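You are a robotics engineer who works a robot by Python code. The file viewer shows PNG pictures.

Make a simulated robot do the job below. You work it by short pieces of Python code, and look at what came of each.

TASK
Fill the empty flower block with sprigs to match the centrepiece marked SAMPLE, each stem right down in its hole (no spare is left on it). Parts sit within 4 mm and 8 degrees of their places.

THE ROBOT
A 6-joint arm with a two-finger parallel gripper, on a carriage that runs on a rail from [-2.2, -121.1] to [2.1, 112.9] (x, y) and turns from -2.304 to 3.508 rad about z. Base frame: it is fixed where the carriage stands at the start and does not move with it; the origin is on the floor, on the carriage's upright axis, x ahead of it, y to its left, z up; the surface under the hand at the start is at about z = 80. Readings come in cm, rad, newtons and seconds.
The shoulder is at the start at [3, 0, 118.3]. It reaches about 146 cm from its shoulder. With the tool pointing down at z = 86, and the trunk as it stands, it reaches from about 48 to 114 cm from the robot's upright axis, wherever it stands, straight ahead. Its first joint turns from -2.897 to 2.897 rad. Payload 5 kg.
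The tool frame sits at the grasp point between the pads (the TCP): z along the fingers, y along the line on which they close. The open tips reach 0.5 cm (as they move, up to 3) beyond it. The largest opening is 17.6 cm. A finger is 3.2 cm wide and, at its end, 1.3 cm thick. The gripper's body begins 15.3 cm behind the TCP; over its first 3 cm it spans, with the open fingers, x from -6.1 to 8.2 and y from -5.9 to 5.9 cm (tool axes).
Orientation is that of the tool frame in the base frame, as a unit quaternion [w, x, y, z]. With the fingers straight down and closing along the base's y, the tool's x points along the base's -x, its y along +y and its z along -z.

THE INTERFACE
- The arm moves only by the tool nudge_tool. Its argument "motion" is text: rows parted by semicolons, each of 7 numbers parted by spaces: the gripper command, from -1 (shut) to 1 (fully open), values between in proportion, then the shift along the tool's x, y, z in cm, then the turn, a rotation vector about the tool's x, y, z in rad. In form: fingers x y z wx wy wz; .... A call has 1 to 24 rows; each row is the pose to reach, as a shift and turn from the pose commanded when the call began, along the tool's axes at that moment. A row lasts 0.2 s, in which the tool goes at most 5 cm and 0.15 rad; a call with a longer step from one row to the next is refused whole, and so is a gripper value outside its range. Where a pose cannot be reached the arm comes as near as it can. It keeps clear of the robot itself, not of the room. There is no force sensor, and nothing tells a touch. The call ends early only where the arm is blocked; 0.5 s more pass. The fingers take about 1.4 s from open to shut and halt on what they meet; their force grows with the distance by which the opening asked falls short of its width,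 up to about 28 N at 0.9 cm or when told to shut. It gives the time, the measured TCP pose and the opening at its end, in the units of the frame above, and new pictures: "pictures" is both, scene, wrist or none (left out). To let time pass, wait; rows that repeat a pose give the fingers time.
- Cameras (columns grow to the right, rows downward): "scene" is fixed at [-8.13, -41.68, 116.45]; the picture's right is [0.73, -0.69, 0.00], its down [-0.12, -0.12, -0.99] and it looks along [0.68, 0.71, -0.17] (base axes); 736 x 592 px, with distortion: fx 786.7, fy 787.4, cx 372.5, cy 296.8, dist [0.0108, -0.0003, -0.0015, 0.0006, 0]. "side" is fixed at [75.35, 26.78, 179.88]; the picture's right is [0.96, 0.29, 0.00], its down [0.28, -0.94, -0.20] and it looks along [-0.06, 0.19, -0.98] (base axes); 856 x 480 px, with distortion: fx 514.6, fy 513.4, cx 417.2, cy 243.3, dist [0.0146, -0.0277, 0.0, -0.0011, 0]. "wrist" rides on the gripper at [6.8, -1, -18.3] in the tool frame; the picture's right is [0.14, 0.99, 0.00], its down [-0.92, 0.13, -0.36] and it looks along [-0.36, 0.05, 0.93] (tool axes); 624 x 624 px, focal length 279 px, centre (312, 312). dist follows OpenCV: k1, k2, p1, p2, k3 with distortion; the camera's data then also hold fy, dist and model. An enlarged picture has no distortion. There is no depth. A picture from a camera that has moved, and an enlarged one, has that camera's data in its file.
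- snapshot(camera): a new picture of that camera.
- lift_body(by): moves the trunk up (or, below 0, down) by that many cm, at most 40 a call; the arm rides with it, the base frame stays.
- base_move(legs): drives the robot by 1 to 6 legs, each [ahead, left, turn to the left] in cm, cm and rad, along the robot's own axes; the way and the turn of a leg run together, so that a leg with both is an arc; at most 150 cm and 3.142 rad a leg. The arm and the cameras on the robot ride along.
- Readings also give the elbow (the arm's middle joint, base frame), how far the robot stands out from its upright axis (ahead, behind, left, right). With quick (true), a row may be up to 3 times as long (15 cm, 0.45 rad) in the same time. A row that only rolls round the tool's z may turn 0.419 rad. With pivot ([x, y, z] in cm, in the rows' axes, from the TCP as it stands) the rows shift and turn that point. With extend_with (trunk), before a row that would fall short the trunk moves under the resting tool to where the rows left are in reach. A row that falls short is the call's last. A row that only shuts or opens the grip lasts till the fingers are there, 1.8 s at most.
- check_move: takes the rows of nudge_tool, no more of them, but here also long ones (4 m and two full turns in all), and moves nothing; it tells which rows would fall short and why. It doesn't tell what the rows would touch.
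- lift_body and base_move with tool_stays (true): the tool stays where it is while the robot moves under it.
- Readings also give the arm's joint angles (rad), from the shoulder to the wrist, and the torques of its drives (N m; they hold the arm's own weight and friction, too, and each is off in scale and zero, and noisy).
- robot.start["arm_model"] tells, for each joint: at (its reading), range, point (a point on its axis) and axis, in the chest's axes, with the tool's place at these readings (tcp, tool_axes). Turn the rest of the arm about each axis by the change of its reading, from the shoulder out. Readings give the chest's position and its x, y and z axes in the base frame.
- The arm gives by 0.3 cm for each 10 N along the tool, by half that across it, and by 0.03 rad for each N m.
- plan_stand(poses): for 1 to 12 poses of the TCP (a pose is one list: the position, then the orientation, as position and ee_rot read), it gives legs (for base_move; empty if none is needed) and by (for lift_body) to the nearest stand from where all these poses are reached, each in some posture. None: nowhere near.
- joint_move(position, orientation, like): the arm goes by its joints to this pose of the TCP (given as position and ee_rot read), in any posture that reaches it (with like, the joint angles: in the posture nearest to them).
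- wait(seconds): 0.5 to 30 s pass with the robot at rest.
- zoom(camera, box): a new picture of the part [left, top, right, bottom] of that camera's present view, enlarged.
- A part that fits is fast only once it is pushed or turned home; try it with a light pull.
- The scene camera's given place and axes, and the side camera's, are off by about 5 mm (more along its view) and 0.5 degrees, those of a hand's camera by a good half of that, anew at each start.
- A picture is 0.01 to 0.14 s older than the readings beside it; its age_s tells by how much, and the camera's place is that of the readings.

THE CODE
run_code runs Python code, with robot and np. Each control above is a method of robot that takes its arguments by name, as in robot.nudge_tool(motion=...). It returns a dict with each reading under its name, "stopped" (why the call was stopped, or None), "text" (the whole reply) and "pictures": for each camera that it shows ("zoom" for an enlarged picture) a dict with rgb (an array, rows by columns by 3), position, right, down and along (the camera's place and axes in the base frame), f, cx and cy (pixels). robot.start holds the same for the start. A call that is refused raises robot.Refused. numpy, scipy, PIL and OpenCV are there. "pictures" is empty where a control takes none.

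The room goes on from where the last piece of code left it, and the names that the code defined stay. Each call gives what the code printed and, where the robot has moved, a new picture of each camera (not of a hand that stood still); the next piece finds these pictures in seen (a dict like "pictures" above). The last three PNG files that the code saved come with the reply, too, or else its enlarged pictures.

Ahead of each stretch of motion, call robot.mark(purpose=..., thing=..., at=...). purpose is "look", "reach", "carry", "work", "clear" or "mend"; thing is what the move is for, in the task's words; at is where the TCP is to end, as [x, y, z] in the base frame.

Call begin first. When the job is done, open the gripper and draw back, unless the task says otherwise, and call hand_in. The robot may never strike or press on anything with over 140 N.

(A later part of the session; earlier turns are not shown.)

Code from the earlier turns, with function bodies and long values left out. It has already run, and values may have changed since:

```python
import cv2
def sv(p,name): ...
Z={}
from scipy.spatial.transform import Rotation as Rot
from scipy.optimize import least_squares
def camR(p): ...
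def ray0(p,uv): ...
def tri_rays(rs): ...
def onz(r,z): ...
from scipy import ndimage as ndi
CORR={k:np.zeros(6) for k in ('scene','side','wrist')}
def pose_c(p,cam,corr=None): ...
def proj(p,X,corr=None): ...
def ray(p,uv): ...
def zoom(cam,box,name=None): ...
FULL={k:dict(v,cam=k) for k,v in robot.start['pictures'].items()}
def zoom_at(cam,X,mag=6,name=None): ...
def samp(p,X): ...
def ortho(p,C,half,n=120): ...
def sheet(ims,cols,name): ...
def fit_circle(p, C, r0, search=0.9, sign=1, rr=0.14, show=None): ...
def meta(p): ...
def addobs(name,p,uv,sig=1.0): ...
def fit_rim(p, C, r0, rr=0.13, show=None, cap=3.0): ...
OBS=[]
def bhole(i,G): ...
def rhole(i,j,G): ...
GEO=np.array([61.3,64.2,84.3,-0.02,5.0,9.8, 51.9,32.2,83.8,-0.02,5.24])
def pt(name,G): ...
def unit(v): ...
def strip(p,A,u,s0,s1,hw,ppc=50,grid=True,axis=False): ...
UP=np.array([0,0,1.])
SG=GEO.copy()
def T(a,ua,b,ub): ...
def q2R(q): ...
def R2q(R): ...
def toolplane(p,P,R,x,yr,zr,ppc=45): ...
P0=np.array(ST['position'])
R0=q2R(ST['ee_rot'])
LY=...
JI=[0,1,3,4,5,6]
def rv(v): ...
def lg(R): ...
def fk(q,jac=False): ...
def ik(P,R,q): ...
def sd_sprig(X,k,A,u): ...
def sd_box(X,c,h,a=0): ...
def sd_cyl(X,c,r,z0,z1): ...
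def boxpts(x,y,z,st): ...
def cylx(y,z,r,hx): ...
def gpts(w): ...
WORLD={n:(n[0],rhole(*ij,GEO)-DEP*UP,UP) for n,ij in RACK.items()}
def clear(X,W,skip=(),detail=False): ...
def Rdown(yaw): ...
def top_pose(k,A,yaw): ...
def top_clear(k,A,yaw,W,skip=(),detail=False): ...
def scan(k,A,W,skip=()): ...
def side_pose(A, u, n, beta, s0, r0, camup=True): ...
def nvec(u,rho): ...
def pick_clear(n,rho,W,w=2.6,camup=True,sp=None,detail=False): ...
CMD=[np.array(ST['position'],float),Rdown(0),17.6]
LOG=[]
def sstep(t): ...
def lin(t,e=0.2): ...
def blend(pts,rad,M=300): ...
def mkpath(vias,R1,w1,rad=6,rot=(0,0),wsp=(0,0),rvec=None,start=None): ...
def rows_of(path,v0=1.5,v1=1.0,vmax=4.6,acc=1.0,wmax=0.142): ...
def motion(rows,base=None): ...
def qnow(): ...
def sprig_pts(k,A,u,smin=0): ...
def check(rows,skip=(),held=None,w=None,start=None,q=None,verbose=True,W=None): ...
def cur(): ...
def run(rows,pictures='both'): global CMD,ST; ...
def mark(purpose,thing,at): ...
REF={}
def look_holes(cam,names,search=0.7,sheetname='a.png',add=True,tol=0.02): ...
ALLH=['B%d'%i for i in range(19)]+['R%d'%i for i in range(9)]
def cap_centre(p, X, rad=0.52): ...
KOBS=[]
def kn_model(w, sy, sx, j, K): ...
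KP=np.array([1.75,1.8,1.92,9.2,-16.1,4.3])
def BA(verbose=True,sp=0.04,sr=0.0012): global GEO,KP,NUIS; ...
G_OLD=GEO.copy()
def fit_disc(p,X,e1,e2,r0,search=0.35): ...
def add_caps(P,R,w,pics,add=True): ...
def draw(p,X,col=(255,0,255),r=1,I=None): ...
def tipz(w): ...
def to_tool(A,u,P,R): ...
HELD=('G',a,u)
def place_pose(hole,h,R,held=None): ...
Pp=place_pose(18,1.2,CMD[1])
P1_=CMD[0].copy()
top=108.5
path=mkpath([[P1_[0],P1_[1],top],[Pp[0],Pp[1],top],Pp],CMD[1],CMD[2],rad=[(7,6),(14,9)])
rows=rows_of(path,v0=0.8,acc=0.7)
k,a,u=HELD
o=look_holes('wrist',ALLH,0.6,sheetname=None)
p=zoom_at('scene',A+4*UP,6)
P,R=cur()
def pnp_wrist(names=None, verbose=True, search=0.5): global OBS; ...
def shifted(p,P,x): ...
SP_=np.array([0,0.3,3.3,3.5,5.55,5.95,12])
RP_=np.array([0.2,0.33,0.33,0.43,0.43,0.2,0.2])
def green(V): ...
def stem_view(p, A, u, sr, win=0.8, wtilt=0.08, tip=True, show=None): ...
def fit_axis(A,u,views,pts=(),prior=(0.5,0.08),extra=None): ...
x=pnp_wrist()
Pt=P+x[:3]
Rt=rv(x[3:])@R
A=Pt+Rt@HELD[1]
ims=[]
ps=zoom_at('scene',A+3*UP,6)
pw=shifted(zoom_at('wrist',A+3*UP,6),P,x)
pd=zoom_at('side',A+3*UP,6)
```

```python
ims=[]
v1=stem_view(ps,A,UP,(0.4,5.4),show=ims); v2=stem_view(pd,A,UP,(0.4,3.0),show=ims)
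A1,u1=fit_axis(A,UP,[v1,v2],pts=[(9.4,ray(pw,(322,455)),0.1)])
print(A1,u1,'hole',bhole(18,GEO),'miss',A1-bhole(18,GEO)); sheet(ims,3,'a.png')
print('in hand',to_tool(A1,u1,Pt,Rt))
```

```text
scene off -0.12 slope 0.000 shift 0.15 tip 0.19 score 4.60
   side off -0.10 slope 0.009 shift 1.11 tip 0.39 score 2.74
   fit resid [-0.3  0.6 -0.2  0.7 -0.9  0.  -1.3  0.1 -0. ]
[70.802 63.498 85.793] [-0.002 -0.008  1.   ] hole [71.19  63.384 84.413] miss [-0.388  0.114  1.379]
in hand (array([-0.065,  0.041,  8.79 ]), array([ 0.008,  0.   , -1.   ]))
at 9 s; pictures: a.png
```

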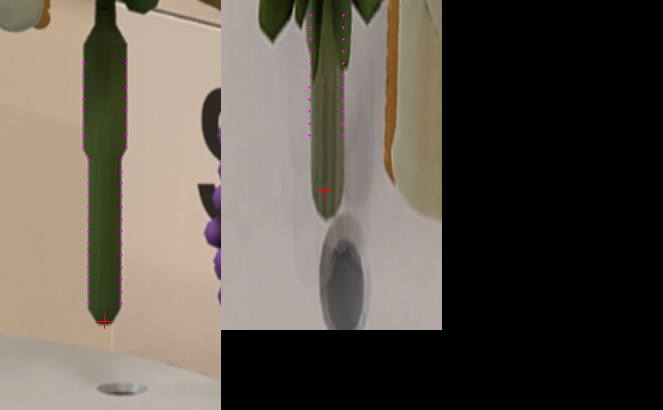

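```python
HELD=('G',)+to_tool(A1,u1,Pt,Rt)
d=bhole(18,GEO)-A1; B=CMD[0]+[d[0],d[1],0]; Rc,wc=CMD[1],CMD[2]
rows=[(B-UP*h,Rc,wc) for h in(0.4,0.9,1.4,1.9,2.4)]
mark('carry','green sprig',B-UP*4.6)
r=run(rows)
def measure(cams=(('scene',(0.4,5.4),True),),pnp=True,pts=(),name='a.png',prior=(0.5,0.08),win=0.8):
    global Pt,Rt,XP
    P,R=cur(); x=pnp_wrist() if pnp else np.zeros(6); XP=x; Pt=P+x[:3]; Rt=rv(x[3:])@R; print('true-cmd',(Pt-CMD[0]).round(2))
    A=Pt+Rt@HELD[1]; u=Rt@HELD[2]; ims=[];vs=[]
    for c,sr,tip in cams: vs.append(stem_view(shifted(zoom_at(c,A+3*u,6),P,x),A,u,sr,tip=tip,show=ims,win=win))
    A1,u1=fit_axis(A,u,vs,pts,prior); sheet(ims,len(ims),name); print('   tip',A1,'axis',u1,'in hand',*to_tool(A1,u1,Pt,Rt))
    return A1,u1
A1,u1=measure((('scene',(1.5,5.4),False),)); print(A1-bhole(18,GEO))
```

```text
t 10.6 stopped None pos [71.31 63.22 92.16] err [-0.16 -0.05 -0.03] rot err [0.004 0.008 0.001] w 3.83 tq [2.39, -78.31, -3.06, -21.85, -0.85, -1.13, 0.0]
pnp 12 holes; shift [-0.   -0.06 -0.02] turn [-0.001  0.    -0.001] rms 0.31
true-cmd [-0.17 -0.11 -0.05]
   scene off -0.06 slope 0.002 shift 0.10 tip None score 4.60
   fit resid [ 0. -0.]
   tip [71.158 63.302 83.353] axis [ 0.008 -0.012  1.   ] in hand [-0.09   0.103  8.789] [ 0.009 -0.002 -1.   ]
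[-0.032 -0.082 -1.06 ]
at 11 s; pictures: scene, wrist, side, a.png
```

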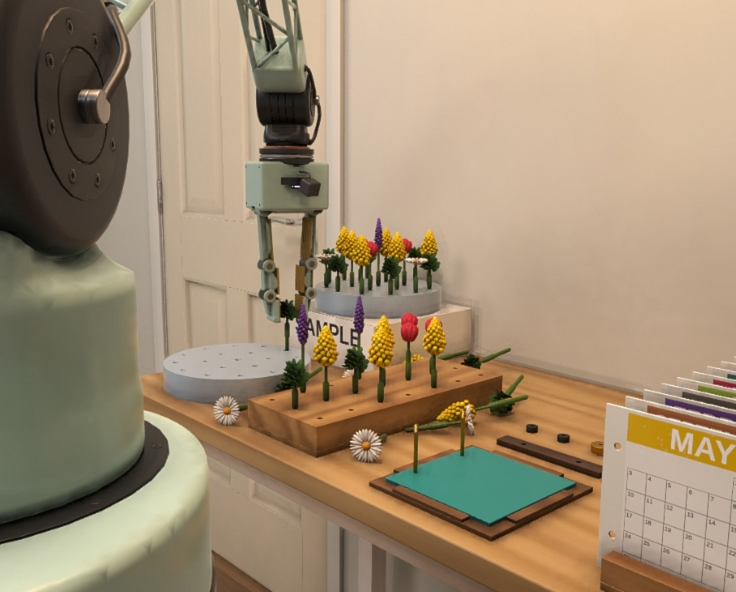

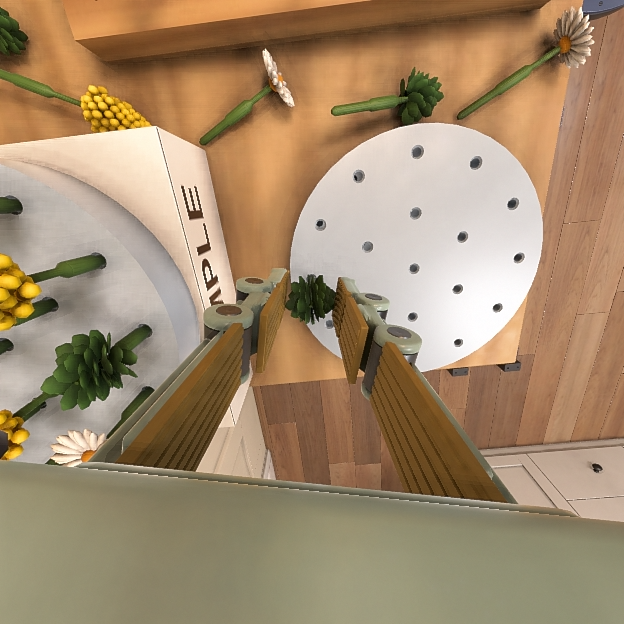

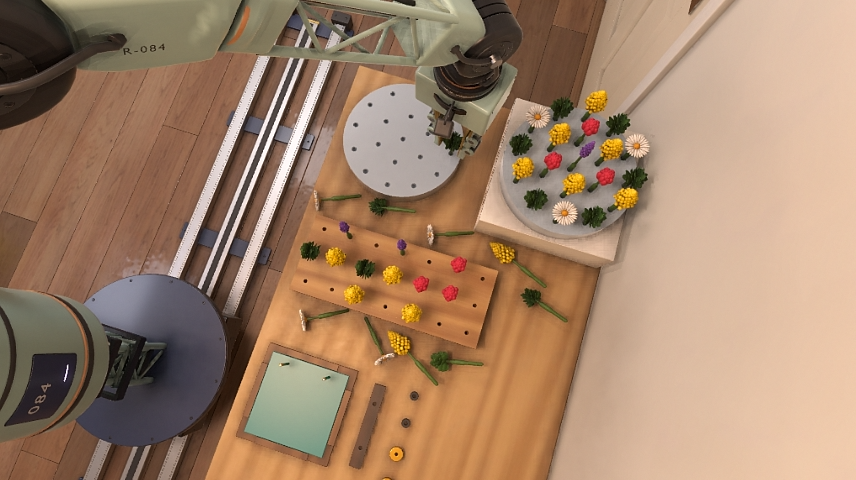

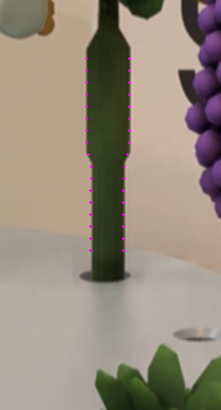

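```python
B=CMD[0].copy()
rows=[(B-UP*h,Rc,wc) for h in(0.7,1.4,1.9,2.2,2.4)]
mark('work','green sprig',B-UP*2.4)
r=run(rows)
A1,u1=measure((('scene',(3.3,6.1),False),)); print(A1-bhole(18,GEO))
# sample and rack for comparison
ims=[]
def depth_strip(H,name=''):
    p=zoom_at('scene',H+2*UP,6); I=strip(p,H,UP,-0.7,3.6,0.9,ppc=110); cv2.putText(I,name,(60,14),0,0.5,(255,255,255),1); return I
SG[:3]=T('z1',(400,238),'s1',(371,381))[0]; SG[3:6]=GEO[3:6]; OFF=GEO[:3]-G_OLD[:3]; SG[:3]-=OFF; print(SG[:3]+OFF)
sheet([depth_strip(bhole(18,GEO),'placed')]+[depth_strip(bhole(i,SG)+OFF,'sample %d'%i) for i in(0,14,15)]+[depth_strip(rhole(0,1,GEO),'rack')],5,'b.png')
```

```text
t 11.7 stopped None pos [71.33 63.32 90.11] err [-0.14  0.05  0.32] rot err [-0.001  0.012 -0.002] w 3.83 tq [3.0, -71.46, -2.6, -20.38, -0.95, -2.65, -0.26]
pnp 12 holes; shift [-0.05 -0.04  0.1 ] turn [ 0.001  0.    -0.   ] rms 0.35
true-cmd [-0.2   0.01  0.42]
   scene off 0.03 slope 0.013 shift -0.09 tip None score 4.59
   fit resid [ 0. -0.]
   tip [71.124 63.37  81.423] axis [ 0.02  -0.015  1.   ] in hand [-0.077  0.07   8.789] [ 0.013 -0.012 -1.   ]
[-0.065 -0.014 -2.99 ]
[92.336 62.964 93.363]
at 12 s; pictures: scene, wrist, side, a.png, b.png
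```

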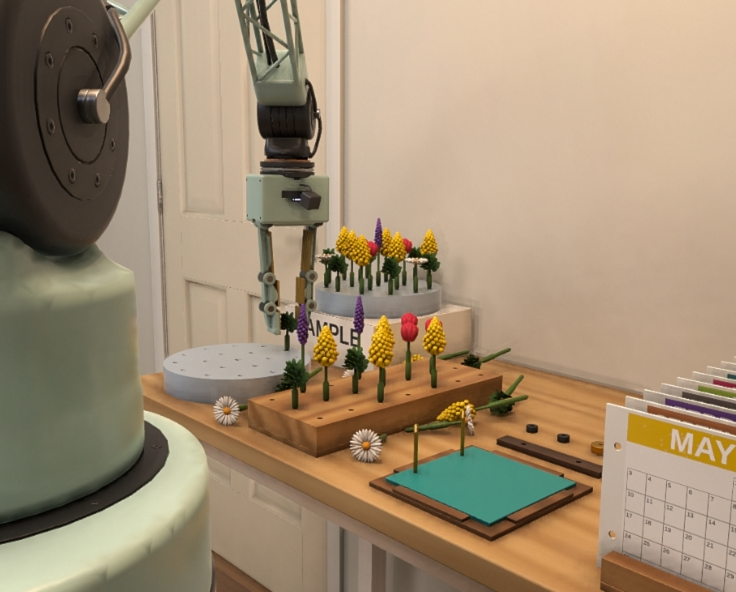

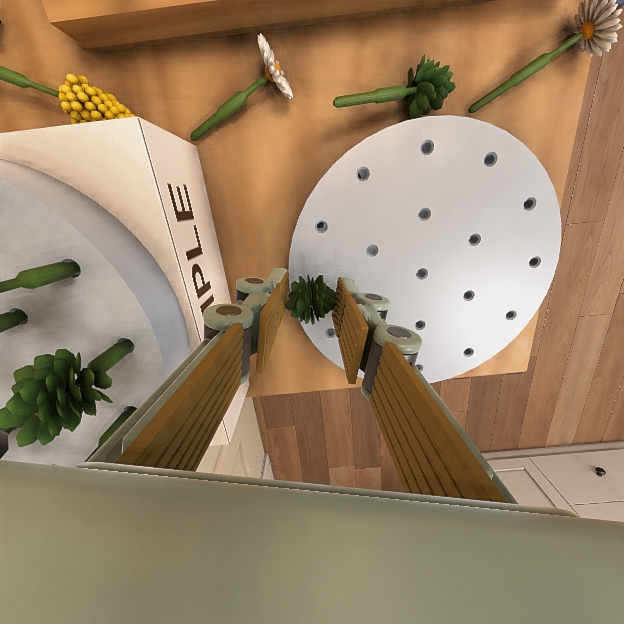

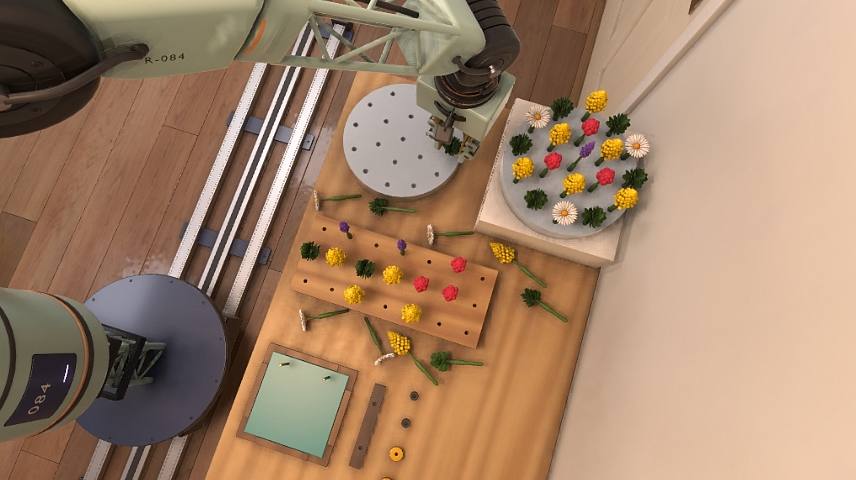

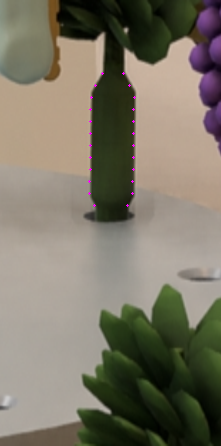

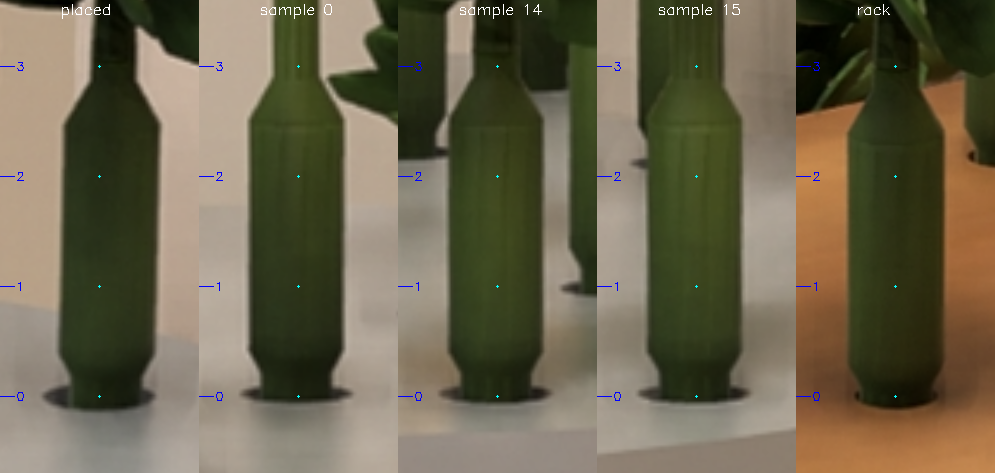

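```python
B=CMD[0].copy()
rows=[(B+UP*h,Rc,wc) for h in(0.4,0.7)]
mark('work','green sprig',B+UP*0.7)
r=run(rows)
x=pnp_wrist(); print('true-cmd',cur()[0]+x[:3]-CMD[0])
sheet([depth_strip(bhole(18,GEO),'pulled')]+[depth_strip(bhole(i,SG)+OFF,'sample %d'%i) for i in(0,)],2,'b.png')
```

```text
t 12.5 stopped None pos [71.36 63.33 90.43] err [-0.11  0.06 -0.06] rot err [ 0.     0.013 -0.002] w 3.83 tq [3.23, -78.87, -2.6, -23.44, -0.91, -2.35, -0.27]
pnp 12 holes; shift [-0.11 -0.   -0.11] turn [ 0.001  0.    -0.001] rms 0.36
true-cmd [-0.221  0.056 -0.17 ]
at 12 s; pictures: scene, wrist, side, b.png
```

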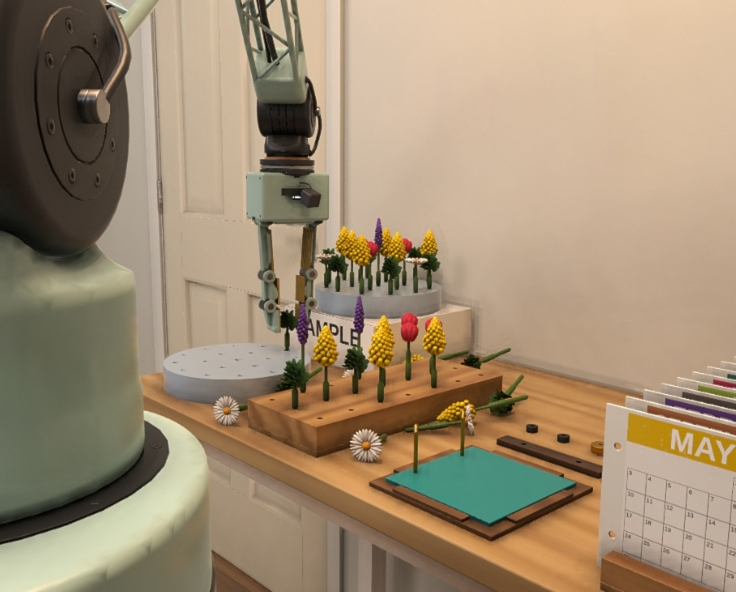

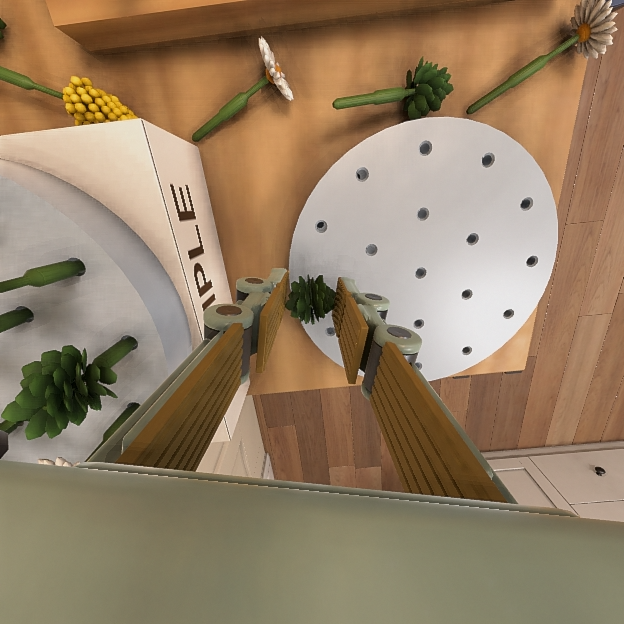

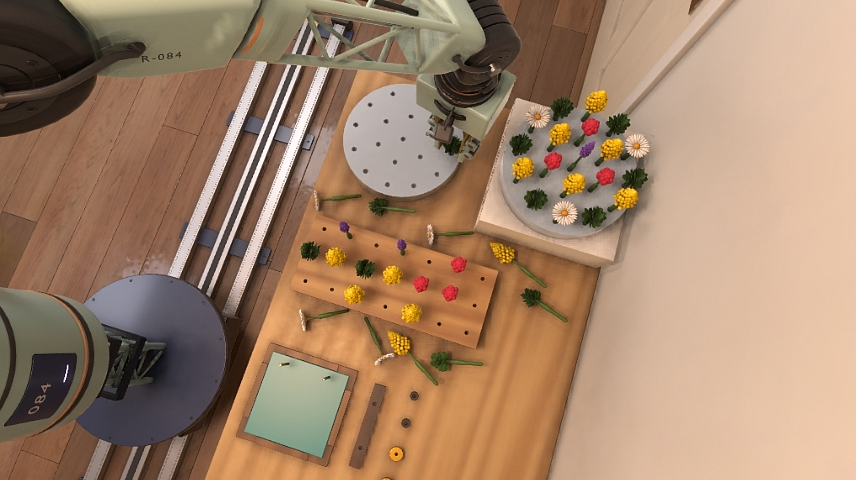

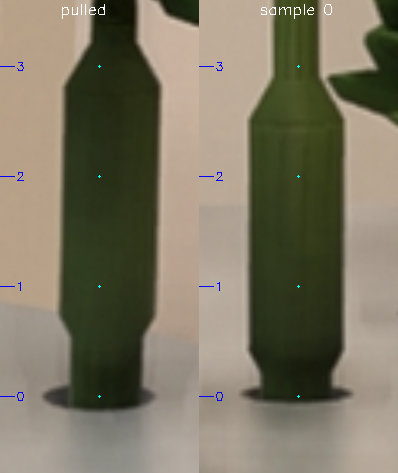

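```python
P,R=cur()
n0=len(OBS); o=look_holes('wrist',ALLH,0.5,sheetname=None,add=False); print({k:v[:2].round(2) for k,v in o.items()})
add_caps(P,R,3.83,[zoom_at('scene',P+R@[1.8,0,-3],6)],add=False)
o=look_holes('scene',ALLH[:16],0.5,sheetname=None,add=False); print({k:v[:2].round(2) for k,v in o.items()})
o=look_holes('side',ALLH[:18],0.5,sheetname=None,add=False); print({k:v[:2].round(3) for k,v in o.items()})
p=zoom_at('wrist',bhole(0,GEO)); print(p['position'],p['age_s'],FULL['wrist']['position'],FULL['wrist']['age_s'])
for l in LOG: print(l[0],l[1],l[3],fk(l[7][JI])[0])
sv(np.zeros((8,8,3),np.uint8),'a.png')
```

```text
{'B0': array([0.07, 0.02]), 'B2': array([0.06, 0.04]), 'B3': array([0.05, 0.02]), 'B5': array([ 0.07, -0.01]), 'B6': array([0.09, 0.01]), 'B10': array([0.05, 0.04]), 'B11': array([0.04, 0.02]), 'B12': array([0.03, 0.  ]), 'B13': array([ 0.02, -0.02]), 'B15': array([ 0.07, -0.03]), 'B16': array([ 0.1 , -0.02]), 'B17': array([0.11, 0.  ])}
cap scene 1 0 [-0.09 -0.03] 0.545 0.007 25 True
cap scene 1 1 [-0.08 -0.02] 0.547 0.011 25 True
cap scene -1 0 [-0.02 -0.05] 0.545 0.01 25 True
cap scene -1 1 [-0.01 -0.04] 0.548 0.007 24 True
{'B0': array([-0.  ,  0.01]), 'B1': array([-0.02, -0.01]), 'B2': array([-0.01, -0.01]), 'B3': array([-0.01, -0.  ]), 'B4': array([0., 0.]), 'B5': array([-0.01, -0.01]), 'B6': array([-0.03, -0.02]), 'B7': array([-0., -0.]), 'B8': array([-0.01, -0.01]), 'B9': array([-0.02, -0.02]), 'B10': array([-0., -0.]), 'B11': array([-0.01,  0.01]), 'B12': array([-0., -0.]), 'B13': array([-0.01, -0.02]), 'B14': array([0.  , 0.01]), 'B15': array([-0.  ,  0.01])}
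{'B0': array([0.004, 0.001]), 'B2': array([0.001, 0.003]), 'B3': array([0.002, 0.003]), 'B4': array([ 0.006, -0.008]), 'B5': array([ 0.004, -0.007]), 'B6': array([-0.002,  0.003]), 'B10': array([0.   , 0.002]), 'B11': array([0.001, 0.005]), 'B12': array([0.001, 0.003]), 'B13': array([ 0.001, -0.007]), 'B14': array([0.002, 0.003]), 'B15': array([ 0.003, -0.007]), 'B16': array([-0.   , -0.008]), 'B17': array([ 0.002, -0.006])}
[ 70.63  56.44 108.86] 0.031 [ 70.63  56.44 108.86] 0.031
3.1 [52.038 31.592 96.671] [52.16 31.6  96.69] [52.018 31.687 96.685]
5.2 [52.114 31.623 90.281] [52.37 31.52 90.03] [52.204 31.567 90.1  ]
9.3 [71.086 63.388 94.592] [70.83 63.42 94.54] [70.73  63.534 94.566]
10.6 [71.474 63.273 92.192] [71.31 63.22 92.16] [71.291 63.405 92.339]
11.7 [71.474 63.273 89.792] [71.33 63.32 90.11] [71.348 63.36  90.082]
12.5 [71.474 63.273 90.492] [71.36 63.33 90.43] [71.307 63.289 90.38 ]
at 12 s; pictures: a.png
```

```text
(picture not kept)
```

```python
def collar_h(H,show=None):
    # height of the collar's middle over the hole's rim, from the scene camera (sample: see below)
    p=zoom_at('scene',H+2*UP,6); o,_=pose_c(p,'scene'); w=unit(np.cross(H-o,UP))
    ss=np.arange(0.1,4.2,0.01); ws=np.arange(-0.9,0.9,0.01); V=samp(p,H+ss[:,None,None]*UP+ws[None,:,None]*w)
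    Lm=np.log(V.mean(-1)+10); E=ndi.gaussian_filter(Lm,(1.5,1.5),order=(0,1))
    at=lambda s,x: ndi.map_coordinates(E,[(s-ss[0])/0.01,(x-ws[0])/0.01],order=1,mode='constant')
    S=np.r_[np.arange(3.2,3.7,0.02),np.arange(3.7,5.3,0.1),np.arange(5.3,6.1,0.02)]; r=np.interp(S,SP_,RP_)
    def sc(x):
        c=x[0]+x[1]*(S-4.5); return (np.minimum(np.abs(at(S+x[2],c-r)),.08)+np.minimum(np.abs(at(S+x[2],c+r)),.08)).mean()
    b=max(((sc([a,t,h]),a,t,h) for a in np.arange(-.2,.21,.03) for t in(-.02,0,.02) for h in np.arange(-3.3,-2.0,.04)))
    from scipy.optimize import minimize
    m=minimize(lambda x:-sc(x),b[1:],method='Nelder-Mead',options=dict(initial_simplex=np.array(b[1:])+np.array([[0,0,0],[.02,0,0],[0,.01,0],[0,0,.03]]),xatol=1e-3,fatol=1e-6))
    return m.x.round(3),round(-m.fun,3)
print('sample',[collar_h(bhole(i,SG)+OFF) for i in(0,14,15)],'rack',collar_h(rhole(0,1,GEO)),'now',collar_h(bhole(18,GEO)))
B=CMD[0]+[-0.14,0,0]; zc=90.16
at=lambda z: (np.array([B[0],B[1],z]),Rc,wc)
rows=[at(z) for z in(91.3,92.5,93.4,93.6,93.0,92.2,91.4,90.7,90.2,89.9,89.7,89.7,90.0,90.12)]
mark('work','green sprig',at(90.12)[0])
r=run(rows); print(collar_h(bhole(18,GEO)))
P,R=cur(); add_caps(P,R,3.83,[zoom_at('scene',P+R@[1.8,0,-3],6)],add=False)
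sheet([depth_strip(bhole(18,GEO),'placed')]+[depth_strip(bhole(i,SG)+OFF,'sample %d'%i) for i in(0,)],2,'b.png')
```

```text
sample [(array([-0.02,  0.  , -3.02]), np.float64(0.16)), (array([-0.017, -0.012, -3.04 ]), np.float64(0.153)), (array([-0.026, -0.01 , -3.02 ]), np.float64(0.14))] rack (array([ 0.007,  0.008, -3.16 ]), np.float64(0.148)) now (array([ 0.1 ,  0.02, -2.74]), np.float64(0.16))
t 15.4 stopped None pos [71.29 63.34 90.07] err [-0.04  0.07 -0.05] rot err [-0.002 -0.001  0.001] w 3.83 tq [-0.56, -76.3, -2.78, -21.38, 0.02, -1.09, 0.0]
(array([ 0.07,  0.02, -3.06]), np.float64(0.16))
cap scene 1 0 [-0.08 -0.06] 0.546 0.007 25 True
cap scene 1 1 [-0.08 -0.05] 0.549 0.01 25 True
cap scene -1 0 [-0.02 -0.06] 0.546 0.007 25 True
cap scene -1 1 [-0.01 -0.06] 0.547 0.007 24 True
at 15 s; pictures: scene, wrist, side, b.png
```

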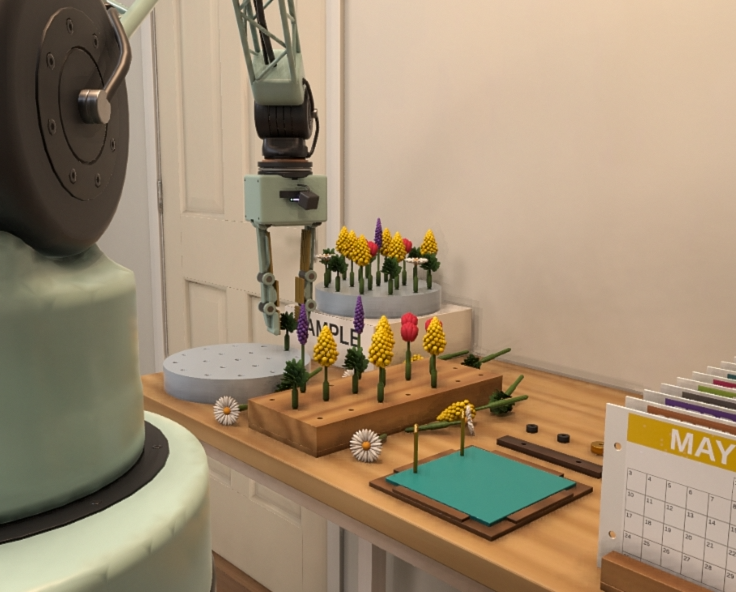

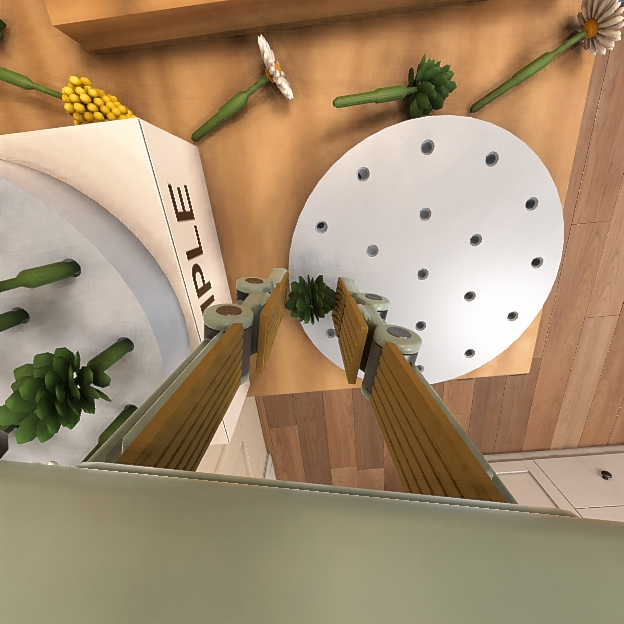

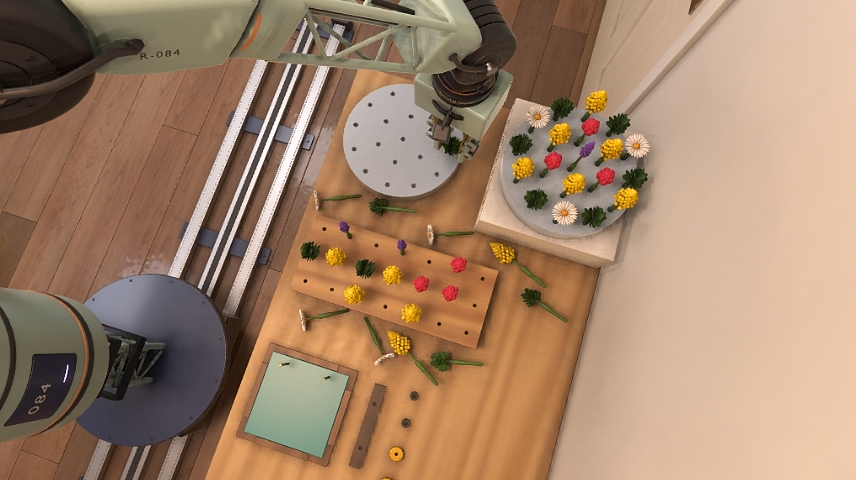

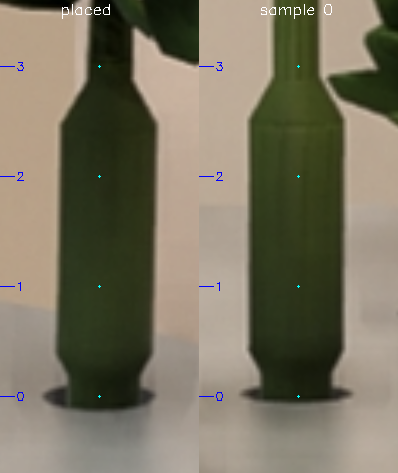

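```python
mark('work','green sprig',at(90.26)[0])
r=run([at(90.26)],pictures='scene'); print(collar_h(bhole(18,GEO)))
P,R=cur(); add_caps(P,R,3.83,[zoom_at('scene',P+R@[1.8,0,-3],6)],add=False)
sheet([depth_strip(bhole(18,GEO),'placed')]+[depth_strip(bhole(i,SG)+OFF,'sample %d'%i) for i in(0,)],2,'b.png')
```

```text
t 15.9 stopped None pos [71.25 63.35 90.22] err [-0.08  0.08 -0.04] rot err [ 0.     0.003 -0.002] w 3.83 tq [0.52, -77.87, -1.25, -20.88, -0.22, -0.75, -0.32]
(array([ 0.07,  0.02, -2.98]), np.float64(0.16))
cap scene 1 0 [-0.16  0.  ] 0.546 0.007 25 True
cap scene 1 1 [-0.15  0.01] 0.546 0.01 25 True
cap scene -1 0 [-0.09 -0.01] 0.545 0.007 25 True
cap scene -1 1 [-0.08 -0.01] 0.547 0.007 24 True
at 16 s; pictures: scene, wrist, side, b.png
```

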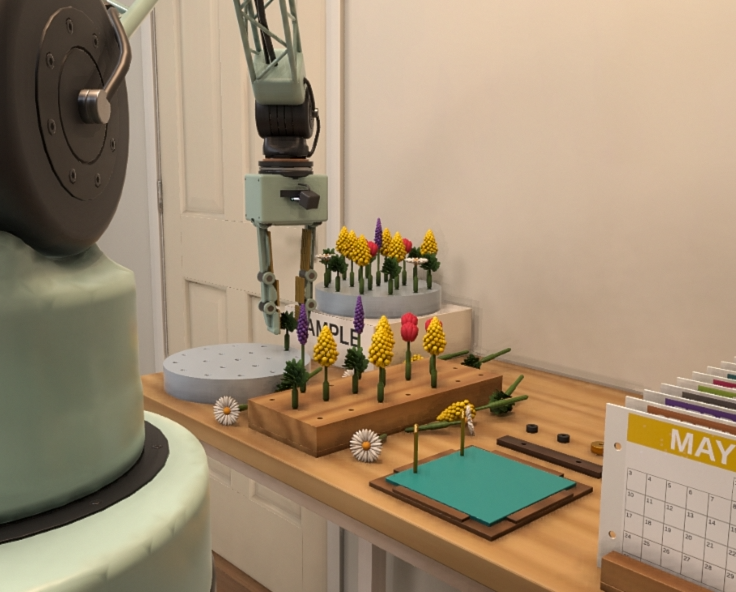

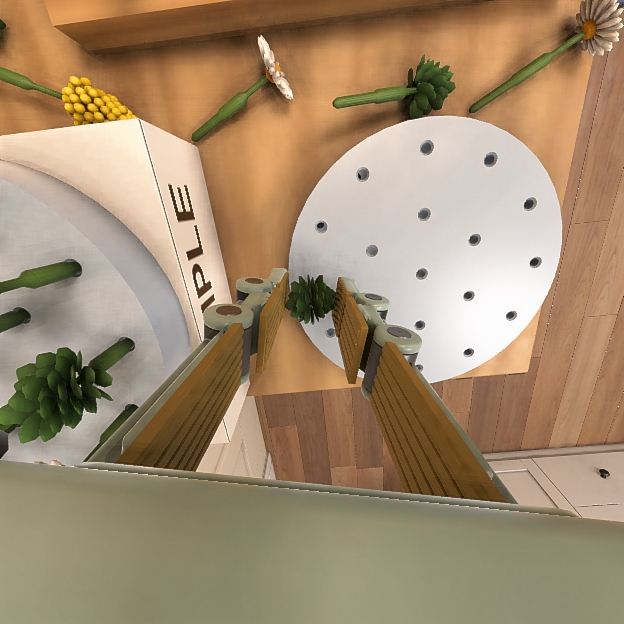

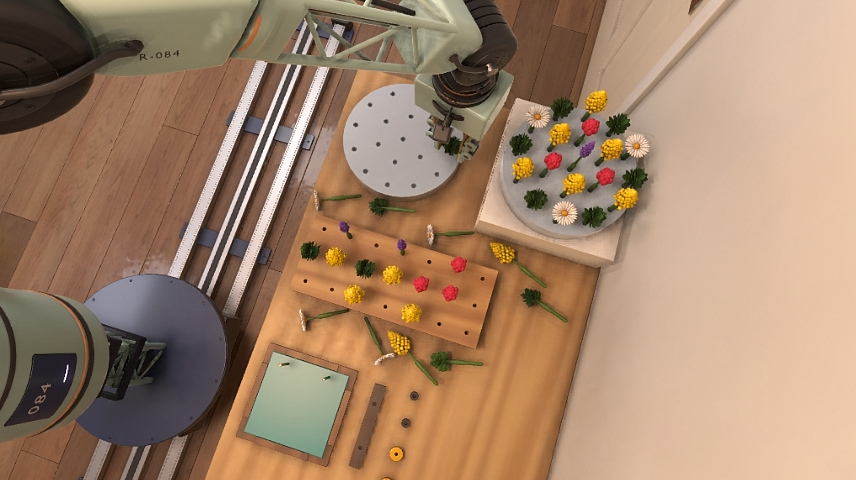

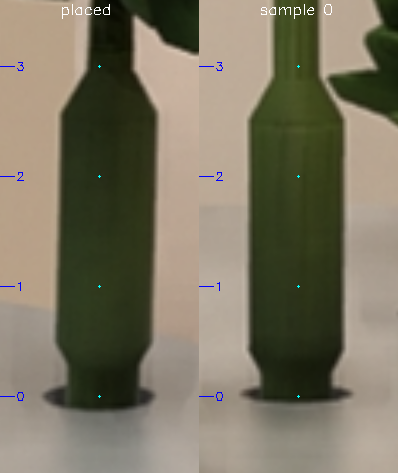

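```python
PAIRS=[]
metas={tuple(p['position']):p for n,p,uv,s in OBS if p['cam']=='wrist'}; metas[tuple(FULL['wrist']['position'])]=meta(FULL['wrist'])
rd=[(P0,R0)]+[(l[3],l[4]) for l in LOG]
for (pos,p),(P,R) in zip(metas.items(),[rd[i] for i in(0,1,2,3,4,5,6,8)]):
    PAIRS.append((R.T@(np.array(pos)-P),R.T@camR(p))); print(PAIRS[-1][0],lg(PAIRS[-1][1]@PAIRS[0][1].T).round(4))
print(len(metas),np.mean([a for a,b in PAIRS],0),np.std([a for a,b in PAIRS],0))
```

```text
[  6.932  -0.966 -18.23 ] [0. 0. 0.]
[  6.788  -0.783 -18.259] [-0.001  0.004 -0.001]
[  6.713  -0.722 -18.369] [-0.     0.002  0.   ]
[  6.817  -0.827 -18.25 ] [-0.     0.002 -0.001]
[  6.807  -0.744 -18.319] [ 0.003  0.    -0.003]
[  6.881  -0.884 -18.151] [ 0.001  0.    -0.004]
[  6.899  -0.863 -18.421] [ 0.004  0.002 -0.005]
[  6.951  -0.778 -18.18 ] [ 0.005  0.001 -0.005]
8 [  6.848  -0.821 -18.272] [0.076 0.076 0.086]
at 16 s; pictures: none, as the robot has not moved
```

```python
MT=np.array([6.8,-1.0,-18.3]); MR=Rot.from_matrix(np.array([b for a,b in PAIRS])).mean().as_matrix()
def rebase(p,P,R):
    q=dict(p); q.pop('_R',None); Rc_=R@MR; q['position']=P+R@MT; q['right'],q['down'],q['along']=Rc_.T; return q
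def prior_pose(P,R,pw):
    R2=camR(pw)@MR.T; P2=np.array(pw['position'])-R2@MT
    return (P+P2)/2,rv(lg(R2@R.T)/2)@R
STOPS=[]; key={}
for (pos,p),(P,R) in zip(metas.items(),[rd[i] for i in(0,1,2,3,4,5,6,8)]):
    key[pos]=len(STOPS); STOPS.append(prior_pose(P,R,p))
newO=[];seen_=set()
for n,p,uv,s in OBS:
    if p['cam']=='wrist':
        k=key[tuple(p['position'])]
        if (n,k) in seen_: continue
        seen_.add((n,k)); p=rebase(p,*STOPS[k]); p['stop']=k
    newO.append((n,p,uv,s))
OBS=newO
KOBS=[(int(np.argmin([np.linalg.norm(k[0]-rd[i][0]) for i in(0,1,2,3)])),)+k[2:] for k in KOBS]
SID=len(STOPS)-1; TP,TR=STOPS[SID]; FULL['wrist']=rebase(FULL['wrist'],TP,TR)
def zoom(cam,box,name=None):
    p=dict(robot.zoom(camera=cam,box=[int(round(b)) for b in box])['pictures']['zoom']); p['cam']=cam
    if cam=='wrist': p=rebase(p,TP,TR); p['stop']=SID
    if name: sv(p,name+'.png'); Z[name]=p
    return p
def add_caps(w,cams=('scene',),add=True,verbose=True,pics=None,pose=None,sid=None):
    P,R=pose or (TP,TR); out=[]
    for p in pics or [zoom_at(c,P+R@[1.8,0,-4],5 if c!='wrist' else 2.2) for c in cams]:
        o,_=pose_c(p,p['cam']); sx=np.sign((o-P)@R[:,0])
        if abs(unit(o-P)@R[:,0])<0.25: continue
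        for sy in(1,-1):
            for j in(0,1):
                X=P+R@kn_model(w,sy,sx,j,KP); u,v=proj(p,X)
                if not(20<u<p['rgb'].shape[1]-20 and 20<v<p['rgb'].shape[0]-20): continue
                c,r,e,sc=fit_disc(p,X,R[:,1],R[:,2],0.54,0.5 if p['cam']=='wrist' else 0.35)
                ok=abs(r-0.545)<0.03 and e<0.03 and sc>12
                if verbose: print('cap',p['cam'],sy,j,(R.T@(c-X))[1:].round(2),round(r,3),round(e,3),round(sc),ok)
                if ok:
                    out.append((SID if sid is None else sid,w,sy,sx,j,meta(p),proj(p,c)))
    if add: KOBS.extend(out)
    return out
def BA(verbose=True,sp=0.06,sr=0.0016):
    global GEO,KP,NUIS,TP,TR
    grp={}
    for n,p,uv,s in OBS:
        grp.setdefault((p['cam'],p.get('stop',-1)),[]).append((n,camR(p),p['position'],(uv[0]+.5-p['cx'])/p['f'],(uv[1]+.5-p['cy'])/p['f'],p['f']/s))
    grp={k:([a[0] for a in g],g[0][1],np.array(g[0][2]),np.array([a[3:5] for a in g]),np.array([a[5] for a in g])) for k,g in grp.items()}
    used=sorted({k[1] for k in grp if k[1]>=0}|{k[0] for k in KOBS}); ix={k:i for i,k in enumerate(used)}; nv=len(used); names=sorted({o[0] for o in OBS})
    KR=[camR(k[5]) for k in KOBS]
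    def f(x):
        C={'scene':x[:6],'side':x[6:12],'wrist':x[12:18]};G=x[18:29];K=x[29:35];N=x[35:].reshape(-1,6); r=[]
        PT={n:pt(n,G) for n in names}; RCc={k:rv(c[3:]) for k,c in C.items()}
        TT={k:(STOPS[k][0]+N[i,:3],rv(N[i,3:])@STOPS[k][1]) for k,i in ix.items()}
        for (cam,v),(ns,Rp,o,xy,wt) in grp.items():
            if v>=0: o=TT[v][0]+TT[v][1]@MT; Rp=TT[v][1]@MR
            q=(np.array([PT[n] for n in ns])-o-Rp@C[cam][:3])@(Rp@RCc[cam]); r.append(((q[:,:2]/q[:,2:]-xy)*wt[:,None]).ravel())
        for (v,w,sy,sx,j,p,uv),Rp in zip(KOBS,KR):
            X=TT[v][0]+TT[v][1]@kn_model(w,sy,sx,j,K); o=p['position']
            if p['cam']=='wrist': o=TT[v][0]+TT[v][1]@MT; Rp=TT[v][1]@MR
            q=(X-o-Rp@C[p['cam']][:3])@(Rp@RCc[p['cam']])
            r.append((q[:2]/q[2]-(uv-[p['cx']-.5,p['cy']-.5])/p['f'])*q[2]/0.035)
        f.n0=sum(map(len,r))
        for k,(a,b) in dict(scene=(.4,.006),side=(.4,.006),wrist=(.2,.004)).items(): r+=[C[k][:3]/np.array([a,a,a*1.6]),C[k][3:]/b]
        r+=[(N/np.array([sp]*3+[sr]*3)).ravel(),(K-[1.75,1.8,1.92,9.2,-16.1,4.3])/[.15,.2,.2,.5,.7,.5]]
        return np.concatenate(r)
    s=least_squares(f,np.r_[CORR['scene'],CORR['side'],CORR['wrist'],GEO,KP,np.zeros(6*nv)],x_scale='jac',loss='soft_l1',f_scale=2.0,max_nfev=30)
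    x=s.x; CORR.update({'scene':x[:6].copy(),'side':x[6:12].copy(),'wrist':x[12:18].copy()}); GEO=x[18:29].copy();KP=x[29:35].copy();N=x[35:].reshape(-1,6)
    NUIS={k:(STOPS[k][0]+N[i,:3],rv(N[i,3:])@STOPS[k][1]) for k,i in ix.items()}
    if SID in NUIS: TP,TR=NUIS[SID]; FULL['wrist']=rebase(FULL['wrist'],TP,TR)
    sd=np.sqrt(np.diag(np.linalg.inv(s.jac.T@s.jac)))
    if verbose:
        print('rms',np.sqrt(np.mean(s.fun[:f.n0]**2)),'max',np.abs(s.fun[:f.n0]).max())
        for k in CORR: print(k,CORR[k][:3],np.degrees(CORR[k][3:]))
        print(GEO,'\n sd',sd[18:29],'\nK',KP,'\nviews',np.c_[N[:,:3],N[:,3:]*1000].round(2))
    return s
o=look_holes('wrist',ALLH,0.6,sheetname=None); print(len(o))
add_caps(3.83,('scene','wrist','side'))
add_caps(17.6,pics=[rebase(dict(FULL['wrist'],**{k:v for k,v in robot.start['pictures']['wrist'].items()}),*STOPS[0])],pose=STOPS[0],sid=0,add=False)
s=BA(); sv(np.zeros((8,8,3),np.uint8),'a.png')
print('true-cmd',[ (NUIS[k][0]-c).round(2) for k,c in zip(range(8),[P0]+[LOG[i][1] for i in(0,1,2,3,4,5,7)])])
```

```text
11
cap scene 1 0 [-0.21 -0.08] 0.545 0.006 25 True
cap scene 1 1 [-0.21 -0.08] 0.544 0.017 25 True
cap scene -1 0 [-0.13 -0.08] 0.543 0.008 25 True
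cap scene -1 1 [-0.13 -0.08] 0.548 0.007 23 True
cap wrist 1 0 [-0.1   0.28] 0.596 0.034 15 False
cap wrist 1 1 [-0.1   0.17] 0.58 0.023 12 False
cap wrist -1 0 [-0.2   0.31] 0.59 0.037 19 False
cap wrist -1 1 [-0.18  0.18] 0.586 0.024 22 False
cap side 1 0 [-0.06  0.43] 0.582 0.042 9 False
cap side 1 1 [-0.05  0.4 ] 0.572 0.027 11 False
cap side -1 0 [0.   0.42] 0.565 0.028 15 True
cap side -1 1 [0.   0.42] 0.572 0.031 14 False
cap wrist 1 0 [0.09 0.26] 0.566 0.04 21 False
cap wrist 1 1 [0.09 0.15] 0.573 0.032 22 False
cap wrist -1 0 [-0.41  0.25] 0.574 0.037 19 False
rms 0.3079225037627486 max 1.59307492495866
scene [-0.184  0.065  0.088] [ 0.092 -0.078 -0.445]
side [-0.05  -0.009  0.435] [-0.331 -0.007 -0.039]
wrist [0.179 0.237 0.076] [-0.194 -0.122 -0.075]
[61.392 63.716 84.371 -0.019  4.991  9.783 52.214 31.733 84.464 -0.018  5.191] 
 sd [0.034 0.065 0.227 0.001 0.006 0.011 0.037 0.05  0.227 0.001 0.006] 
K [  1.752   1.759   1.883   9.142 -16.166   4.383] 
views [[-0.02 -0.03 -0.01  0.02  0.83 -0.42]
 [ 0.03  0.02 -0.06 -1.43 -0.03  0.12]
 [-0.02  0.02  0.02  0.27 -0.04  0.52]
 [ 0.02  0.05  0.03 -0.03  0.86 -0.61]
 [ 0.01  0.01 -0.01 -1.23 -0.55 -0.71]
 [-0.01 -0.02  0.04  1.34 -0.15  1.29]
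 [-0.05 -0.01 -0.06  0.96 -1.11  0.59]
 [ 0.02 -0.04  0.04  0.95 -0.35  0.35]]
true-cmd [array([-0.07, -0.01, -0.04]), array([ 0.03,  0.05, -0.07]), array([ 0.11, -0.01, -0.2 ]), array([-0.33,  0.1 , -0.04]), array([-0.26, -0.01, -0.03]), array([-0.22,  0.01,  0.28]), array([-0.23,  0.01, -0.06]), array([-0.16, -0.01, -0.06])]
at 16 s; pictures: a.png
```

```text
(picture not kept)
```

```python
KOBS=[k for k in KOBS if k[5]['cam']=='scene']
WC=[]
p=zoom_at('wrist',TP+TR@[1.8,0,-4],2.5)
for sy in(1,-1):
    for j in(0,1):
        X=TP+TR@kn_model(3.83,sy,1,j,KP); c,r_,e,sc=fit_disc(p,X,TR[:,1],TR[:,2],0.56,0.5); uv=proj(p,c)
        WC.append((3.83,sy,j,np.r_[(uv-[p['cx']-.5,p['cy']-.5])/p['f'],1.])); print(sy,j,(TR.T@(c-X)).round(2))
def wc_res(C,K):
    out=[]
    for w,sy,j,d in WC:
        o=MT+MR@C[:3]; dd=MR@rv(C[3:])@d; X=kn_model(w,sy,1,j,K); out.append((o+dd*(X[2]-o[2])/dd[2]-X)[:2])
    return np.array(out)
print(wc_res(CORR['wrist'],KP))
import inspect
_ls=least_squares
def BA2(**k):
    global least_squares
    def wrap(f,x0,**kw):
        g=lambda x: np.r_[f(x),wc_res(x[12:18],x[29:35])[:,1].mean()/0.01]
        return _ls(g,x0,**kw)
    least_squares=wrap
    try: return BA(**k)
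    finally: least_squares=_ls
s=BA2(); print(wc_res(CORR['wrist'],KP))
print('true-cmd',[ (NUIS[k][0]-c).round(2) for k,c in zip(range(8),[P0]+[LOG[i][1] for i in(0,1,2,3,4,5,7)])])
for n in REF:
    if n in LY: REF[n][2]=rebase(REF[n][2],*NUIS[0])
Z['u3']=rebase(Z['u3'],*NUIS[0])
ims=[]
def refit(n,views,prior=(0.5,0.08),pts=()):
    k,A,u=WORLD[n]; vs=[stem_view(p,A,u,sr,win=0.5,wtilt=0.1,tip=tip,show=ims) for p,sr,tip in views]
    A1,u1=fit_axis(A,u,vs,pts,prior); print(n,A1,u1,'moved',(A1-A).round(2),'elev %.1f head %.1f'%(np.degrees(np.arcsin(u1[2])),np.degrees(np.arctan2(u1[1],u1[0])))); WORLD[n]=(k,A1,u1)
for n in('DA','DD','GA'):
    k,A,u=WORLD[n]; sr=(0.4,7.5) if k=='D' else (0.4,5.8)
    REF[n].append(zoom_at('wrist',A+4*u,4.5))
    refit(n,[(REF[n][1],sr,True),(REF[n][3],sr,True)]+([(REF[n][2],sr,True)] if n!='DD' else []))
sheet(ims,8,'a.png')
```

```text
1 0 [-0.   -0.01  0.02]
1 1 [ 0.   -0.01  0.03]
-1 0 [0.   0.01 0.04]
-1 1 [0.   0.01 0.03]
[[ 0.006 -0.019]
 [ 0.011 -0.022]
 [ 0.012  0.02 ]
 [ 0.012  0.021]]
rms 0.3086116633648705 max 1.5935129984103658
scene [-0.183  0.066  0.088] [ 0.092 -0.079 -0.445]
side [-0.06  -0.013  0.434] [-0.333 -0.001 -0.041]
wrist [0.179 0.236 0.077] [-0.194 -0.121 -0.076]
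[61.391 63.716 84.371 -0.018  4.992  9.783 52.214 31.733 84.463 -0.018  5.191] 
 sd [0.032 0.065 0.227 0.001 0.006 0.011 0.037 0.05  0.227 0.001 0.006] 
K [  1.751   1.76    1.883   9.142 -16.166   4.383] 
views [[-0.02 -0.03 -0.01  0.01  0.82 -0.43]
 [ 0.03  0.02 -0.06 -1.43 -0.04  0.11]
 [-0.02  0.02  0.02  0.26 -0.05  0.52]
 [ 0.02  0.05  0.03 -0.03  0.86 -0.61]
 [ 0.01  0.01 -0.01 -1.23 -0.56 -0.71]
 [-0.01 -0.02  0.04  1.34 -0.15  1.29]
 [-0.05 -0.01 -0.06  0.96 -1.11  0.59]
 [ 0.03 -0.04  0.04  0.94 -0.32  0.36]]
[[ 0.007 -0.02 ]
 [ 0.012 -0.022]
 [ 0.013  0.022]
 [ 0.013  0.021]]
true-cmd [array([-0.07, -0.01, -0.04]), array([ 0.03,  0.05, -0.07]), array([ 0.11, -0.01, -0.2 ]), array([-0.33,  0.1 , -0.04]), array([-0.26, -0.01, -0.03]), array([-0.22,  0.01,  0.28]), array([-0.23,  0.01, -0.06]), array([-0.16, -0.01, -0.06])]
   side off 0.06 slope 0.005 shift -0.17 tip -0.19 score 3.93
   wrist off 0.10 slope 0.002 shift -0.22 tip -0.17 score 4.22
   wrist off 0.02 slope 0.006 shift -0.12 tip 0.74 score 3.25
   fit resid [  1.4   0.1   8.1   2.4  -0.1   4.5  -3.1  -0.1 -13. ]
DA [56.046 51.192 80.66 ] [-0.872 -0.444  0.209] moved [-0.2   0.07 -0.22] elev 12.0 head -153.0
   side off 0.19 slope 0.018 shift -0.08 tip -0.06 score 3.88
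   wrist off 0.25 slope 0.019 shift -0.12 tip -0.1 score 4.38
   fit resid [ 0.  -0.  -0.1 -0.  -0.   0.2]
DD [79.842 50.418 80.711] [-0.91  -0.369  0.191] moved [ 0.03  0.17 -0.14] elev 11.0 head -157.9
   side off 0.07 slope -0.004 shift -0.13 tip -0.08 score 4.13
   wrist off 0.12 slope -0.020 shift -0.07 tip -0.03 score 4.52
   wrist off 0.04 slope 0.016 shift -0.12 tip -0.05 score 4.11
   fit resid [ 0.3  0.7  0.1 -0.2 -0.3 -0.6 -0.  -0.4  0.5]
GA [67.896 50.324 84.498] [-0.952 -0.083 -0.294] moved [ 0.05  0.14 -0.15] elev -17.1 head -175.0
at 16 s; pictures: a.png
```

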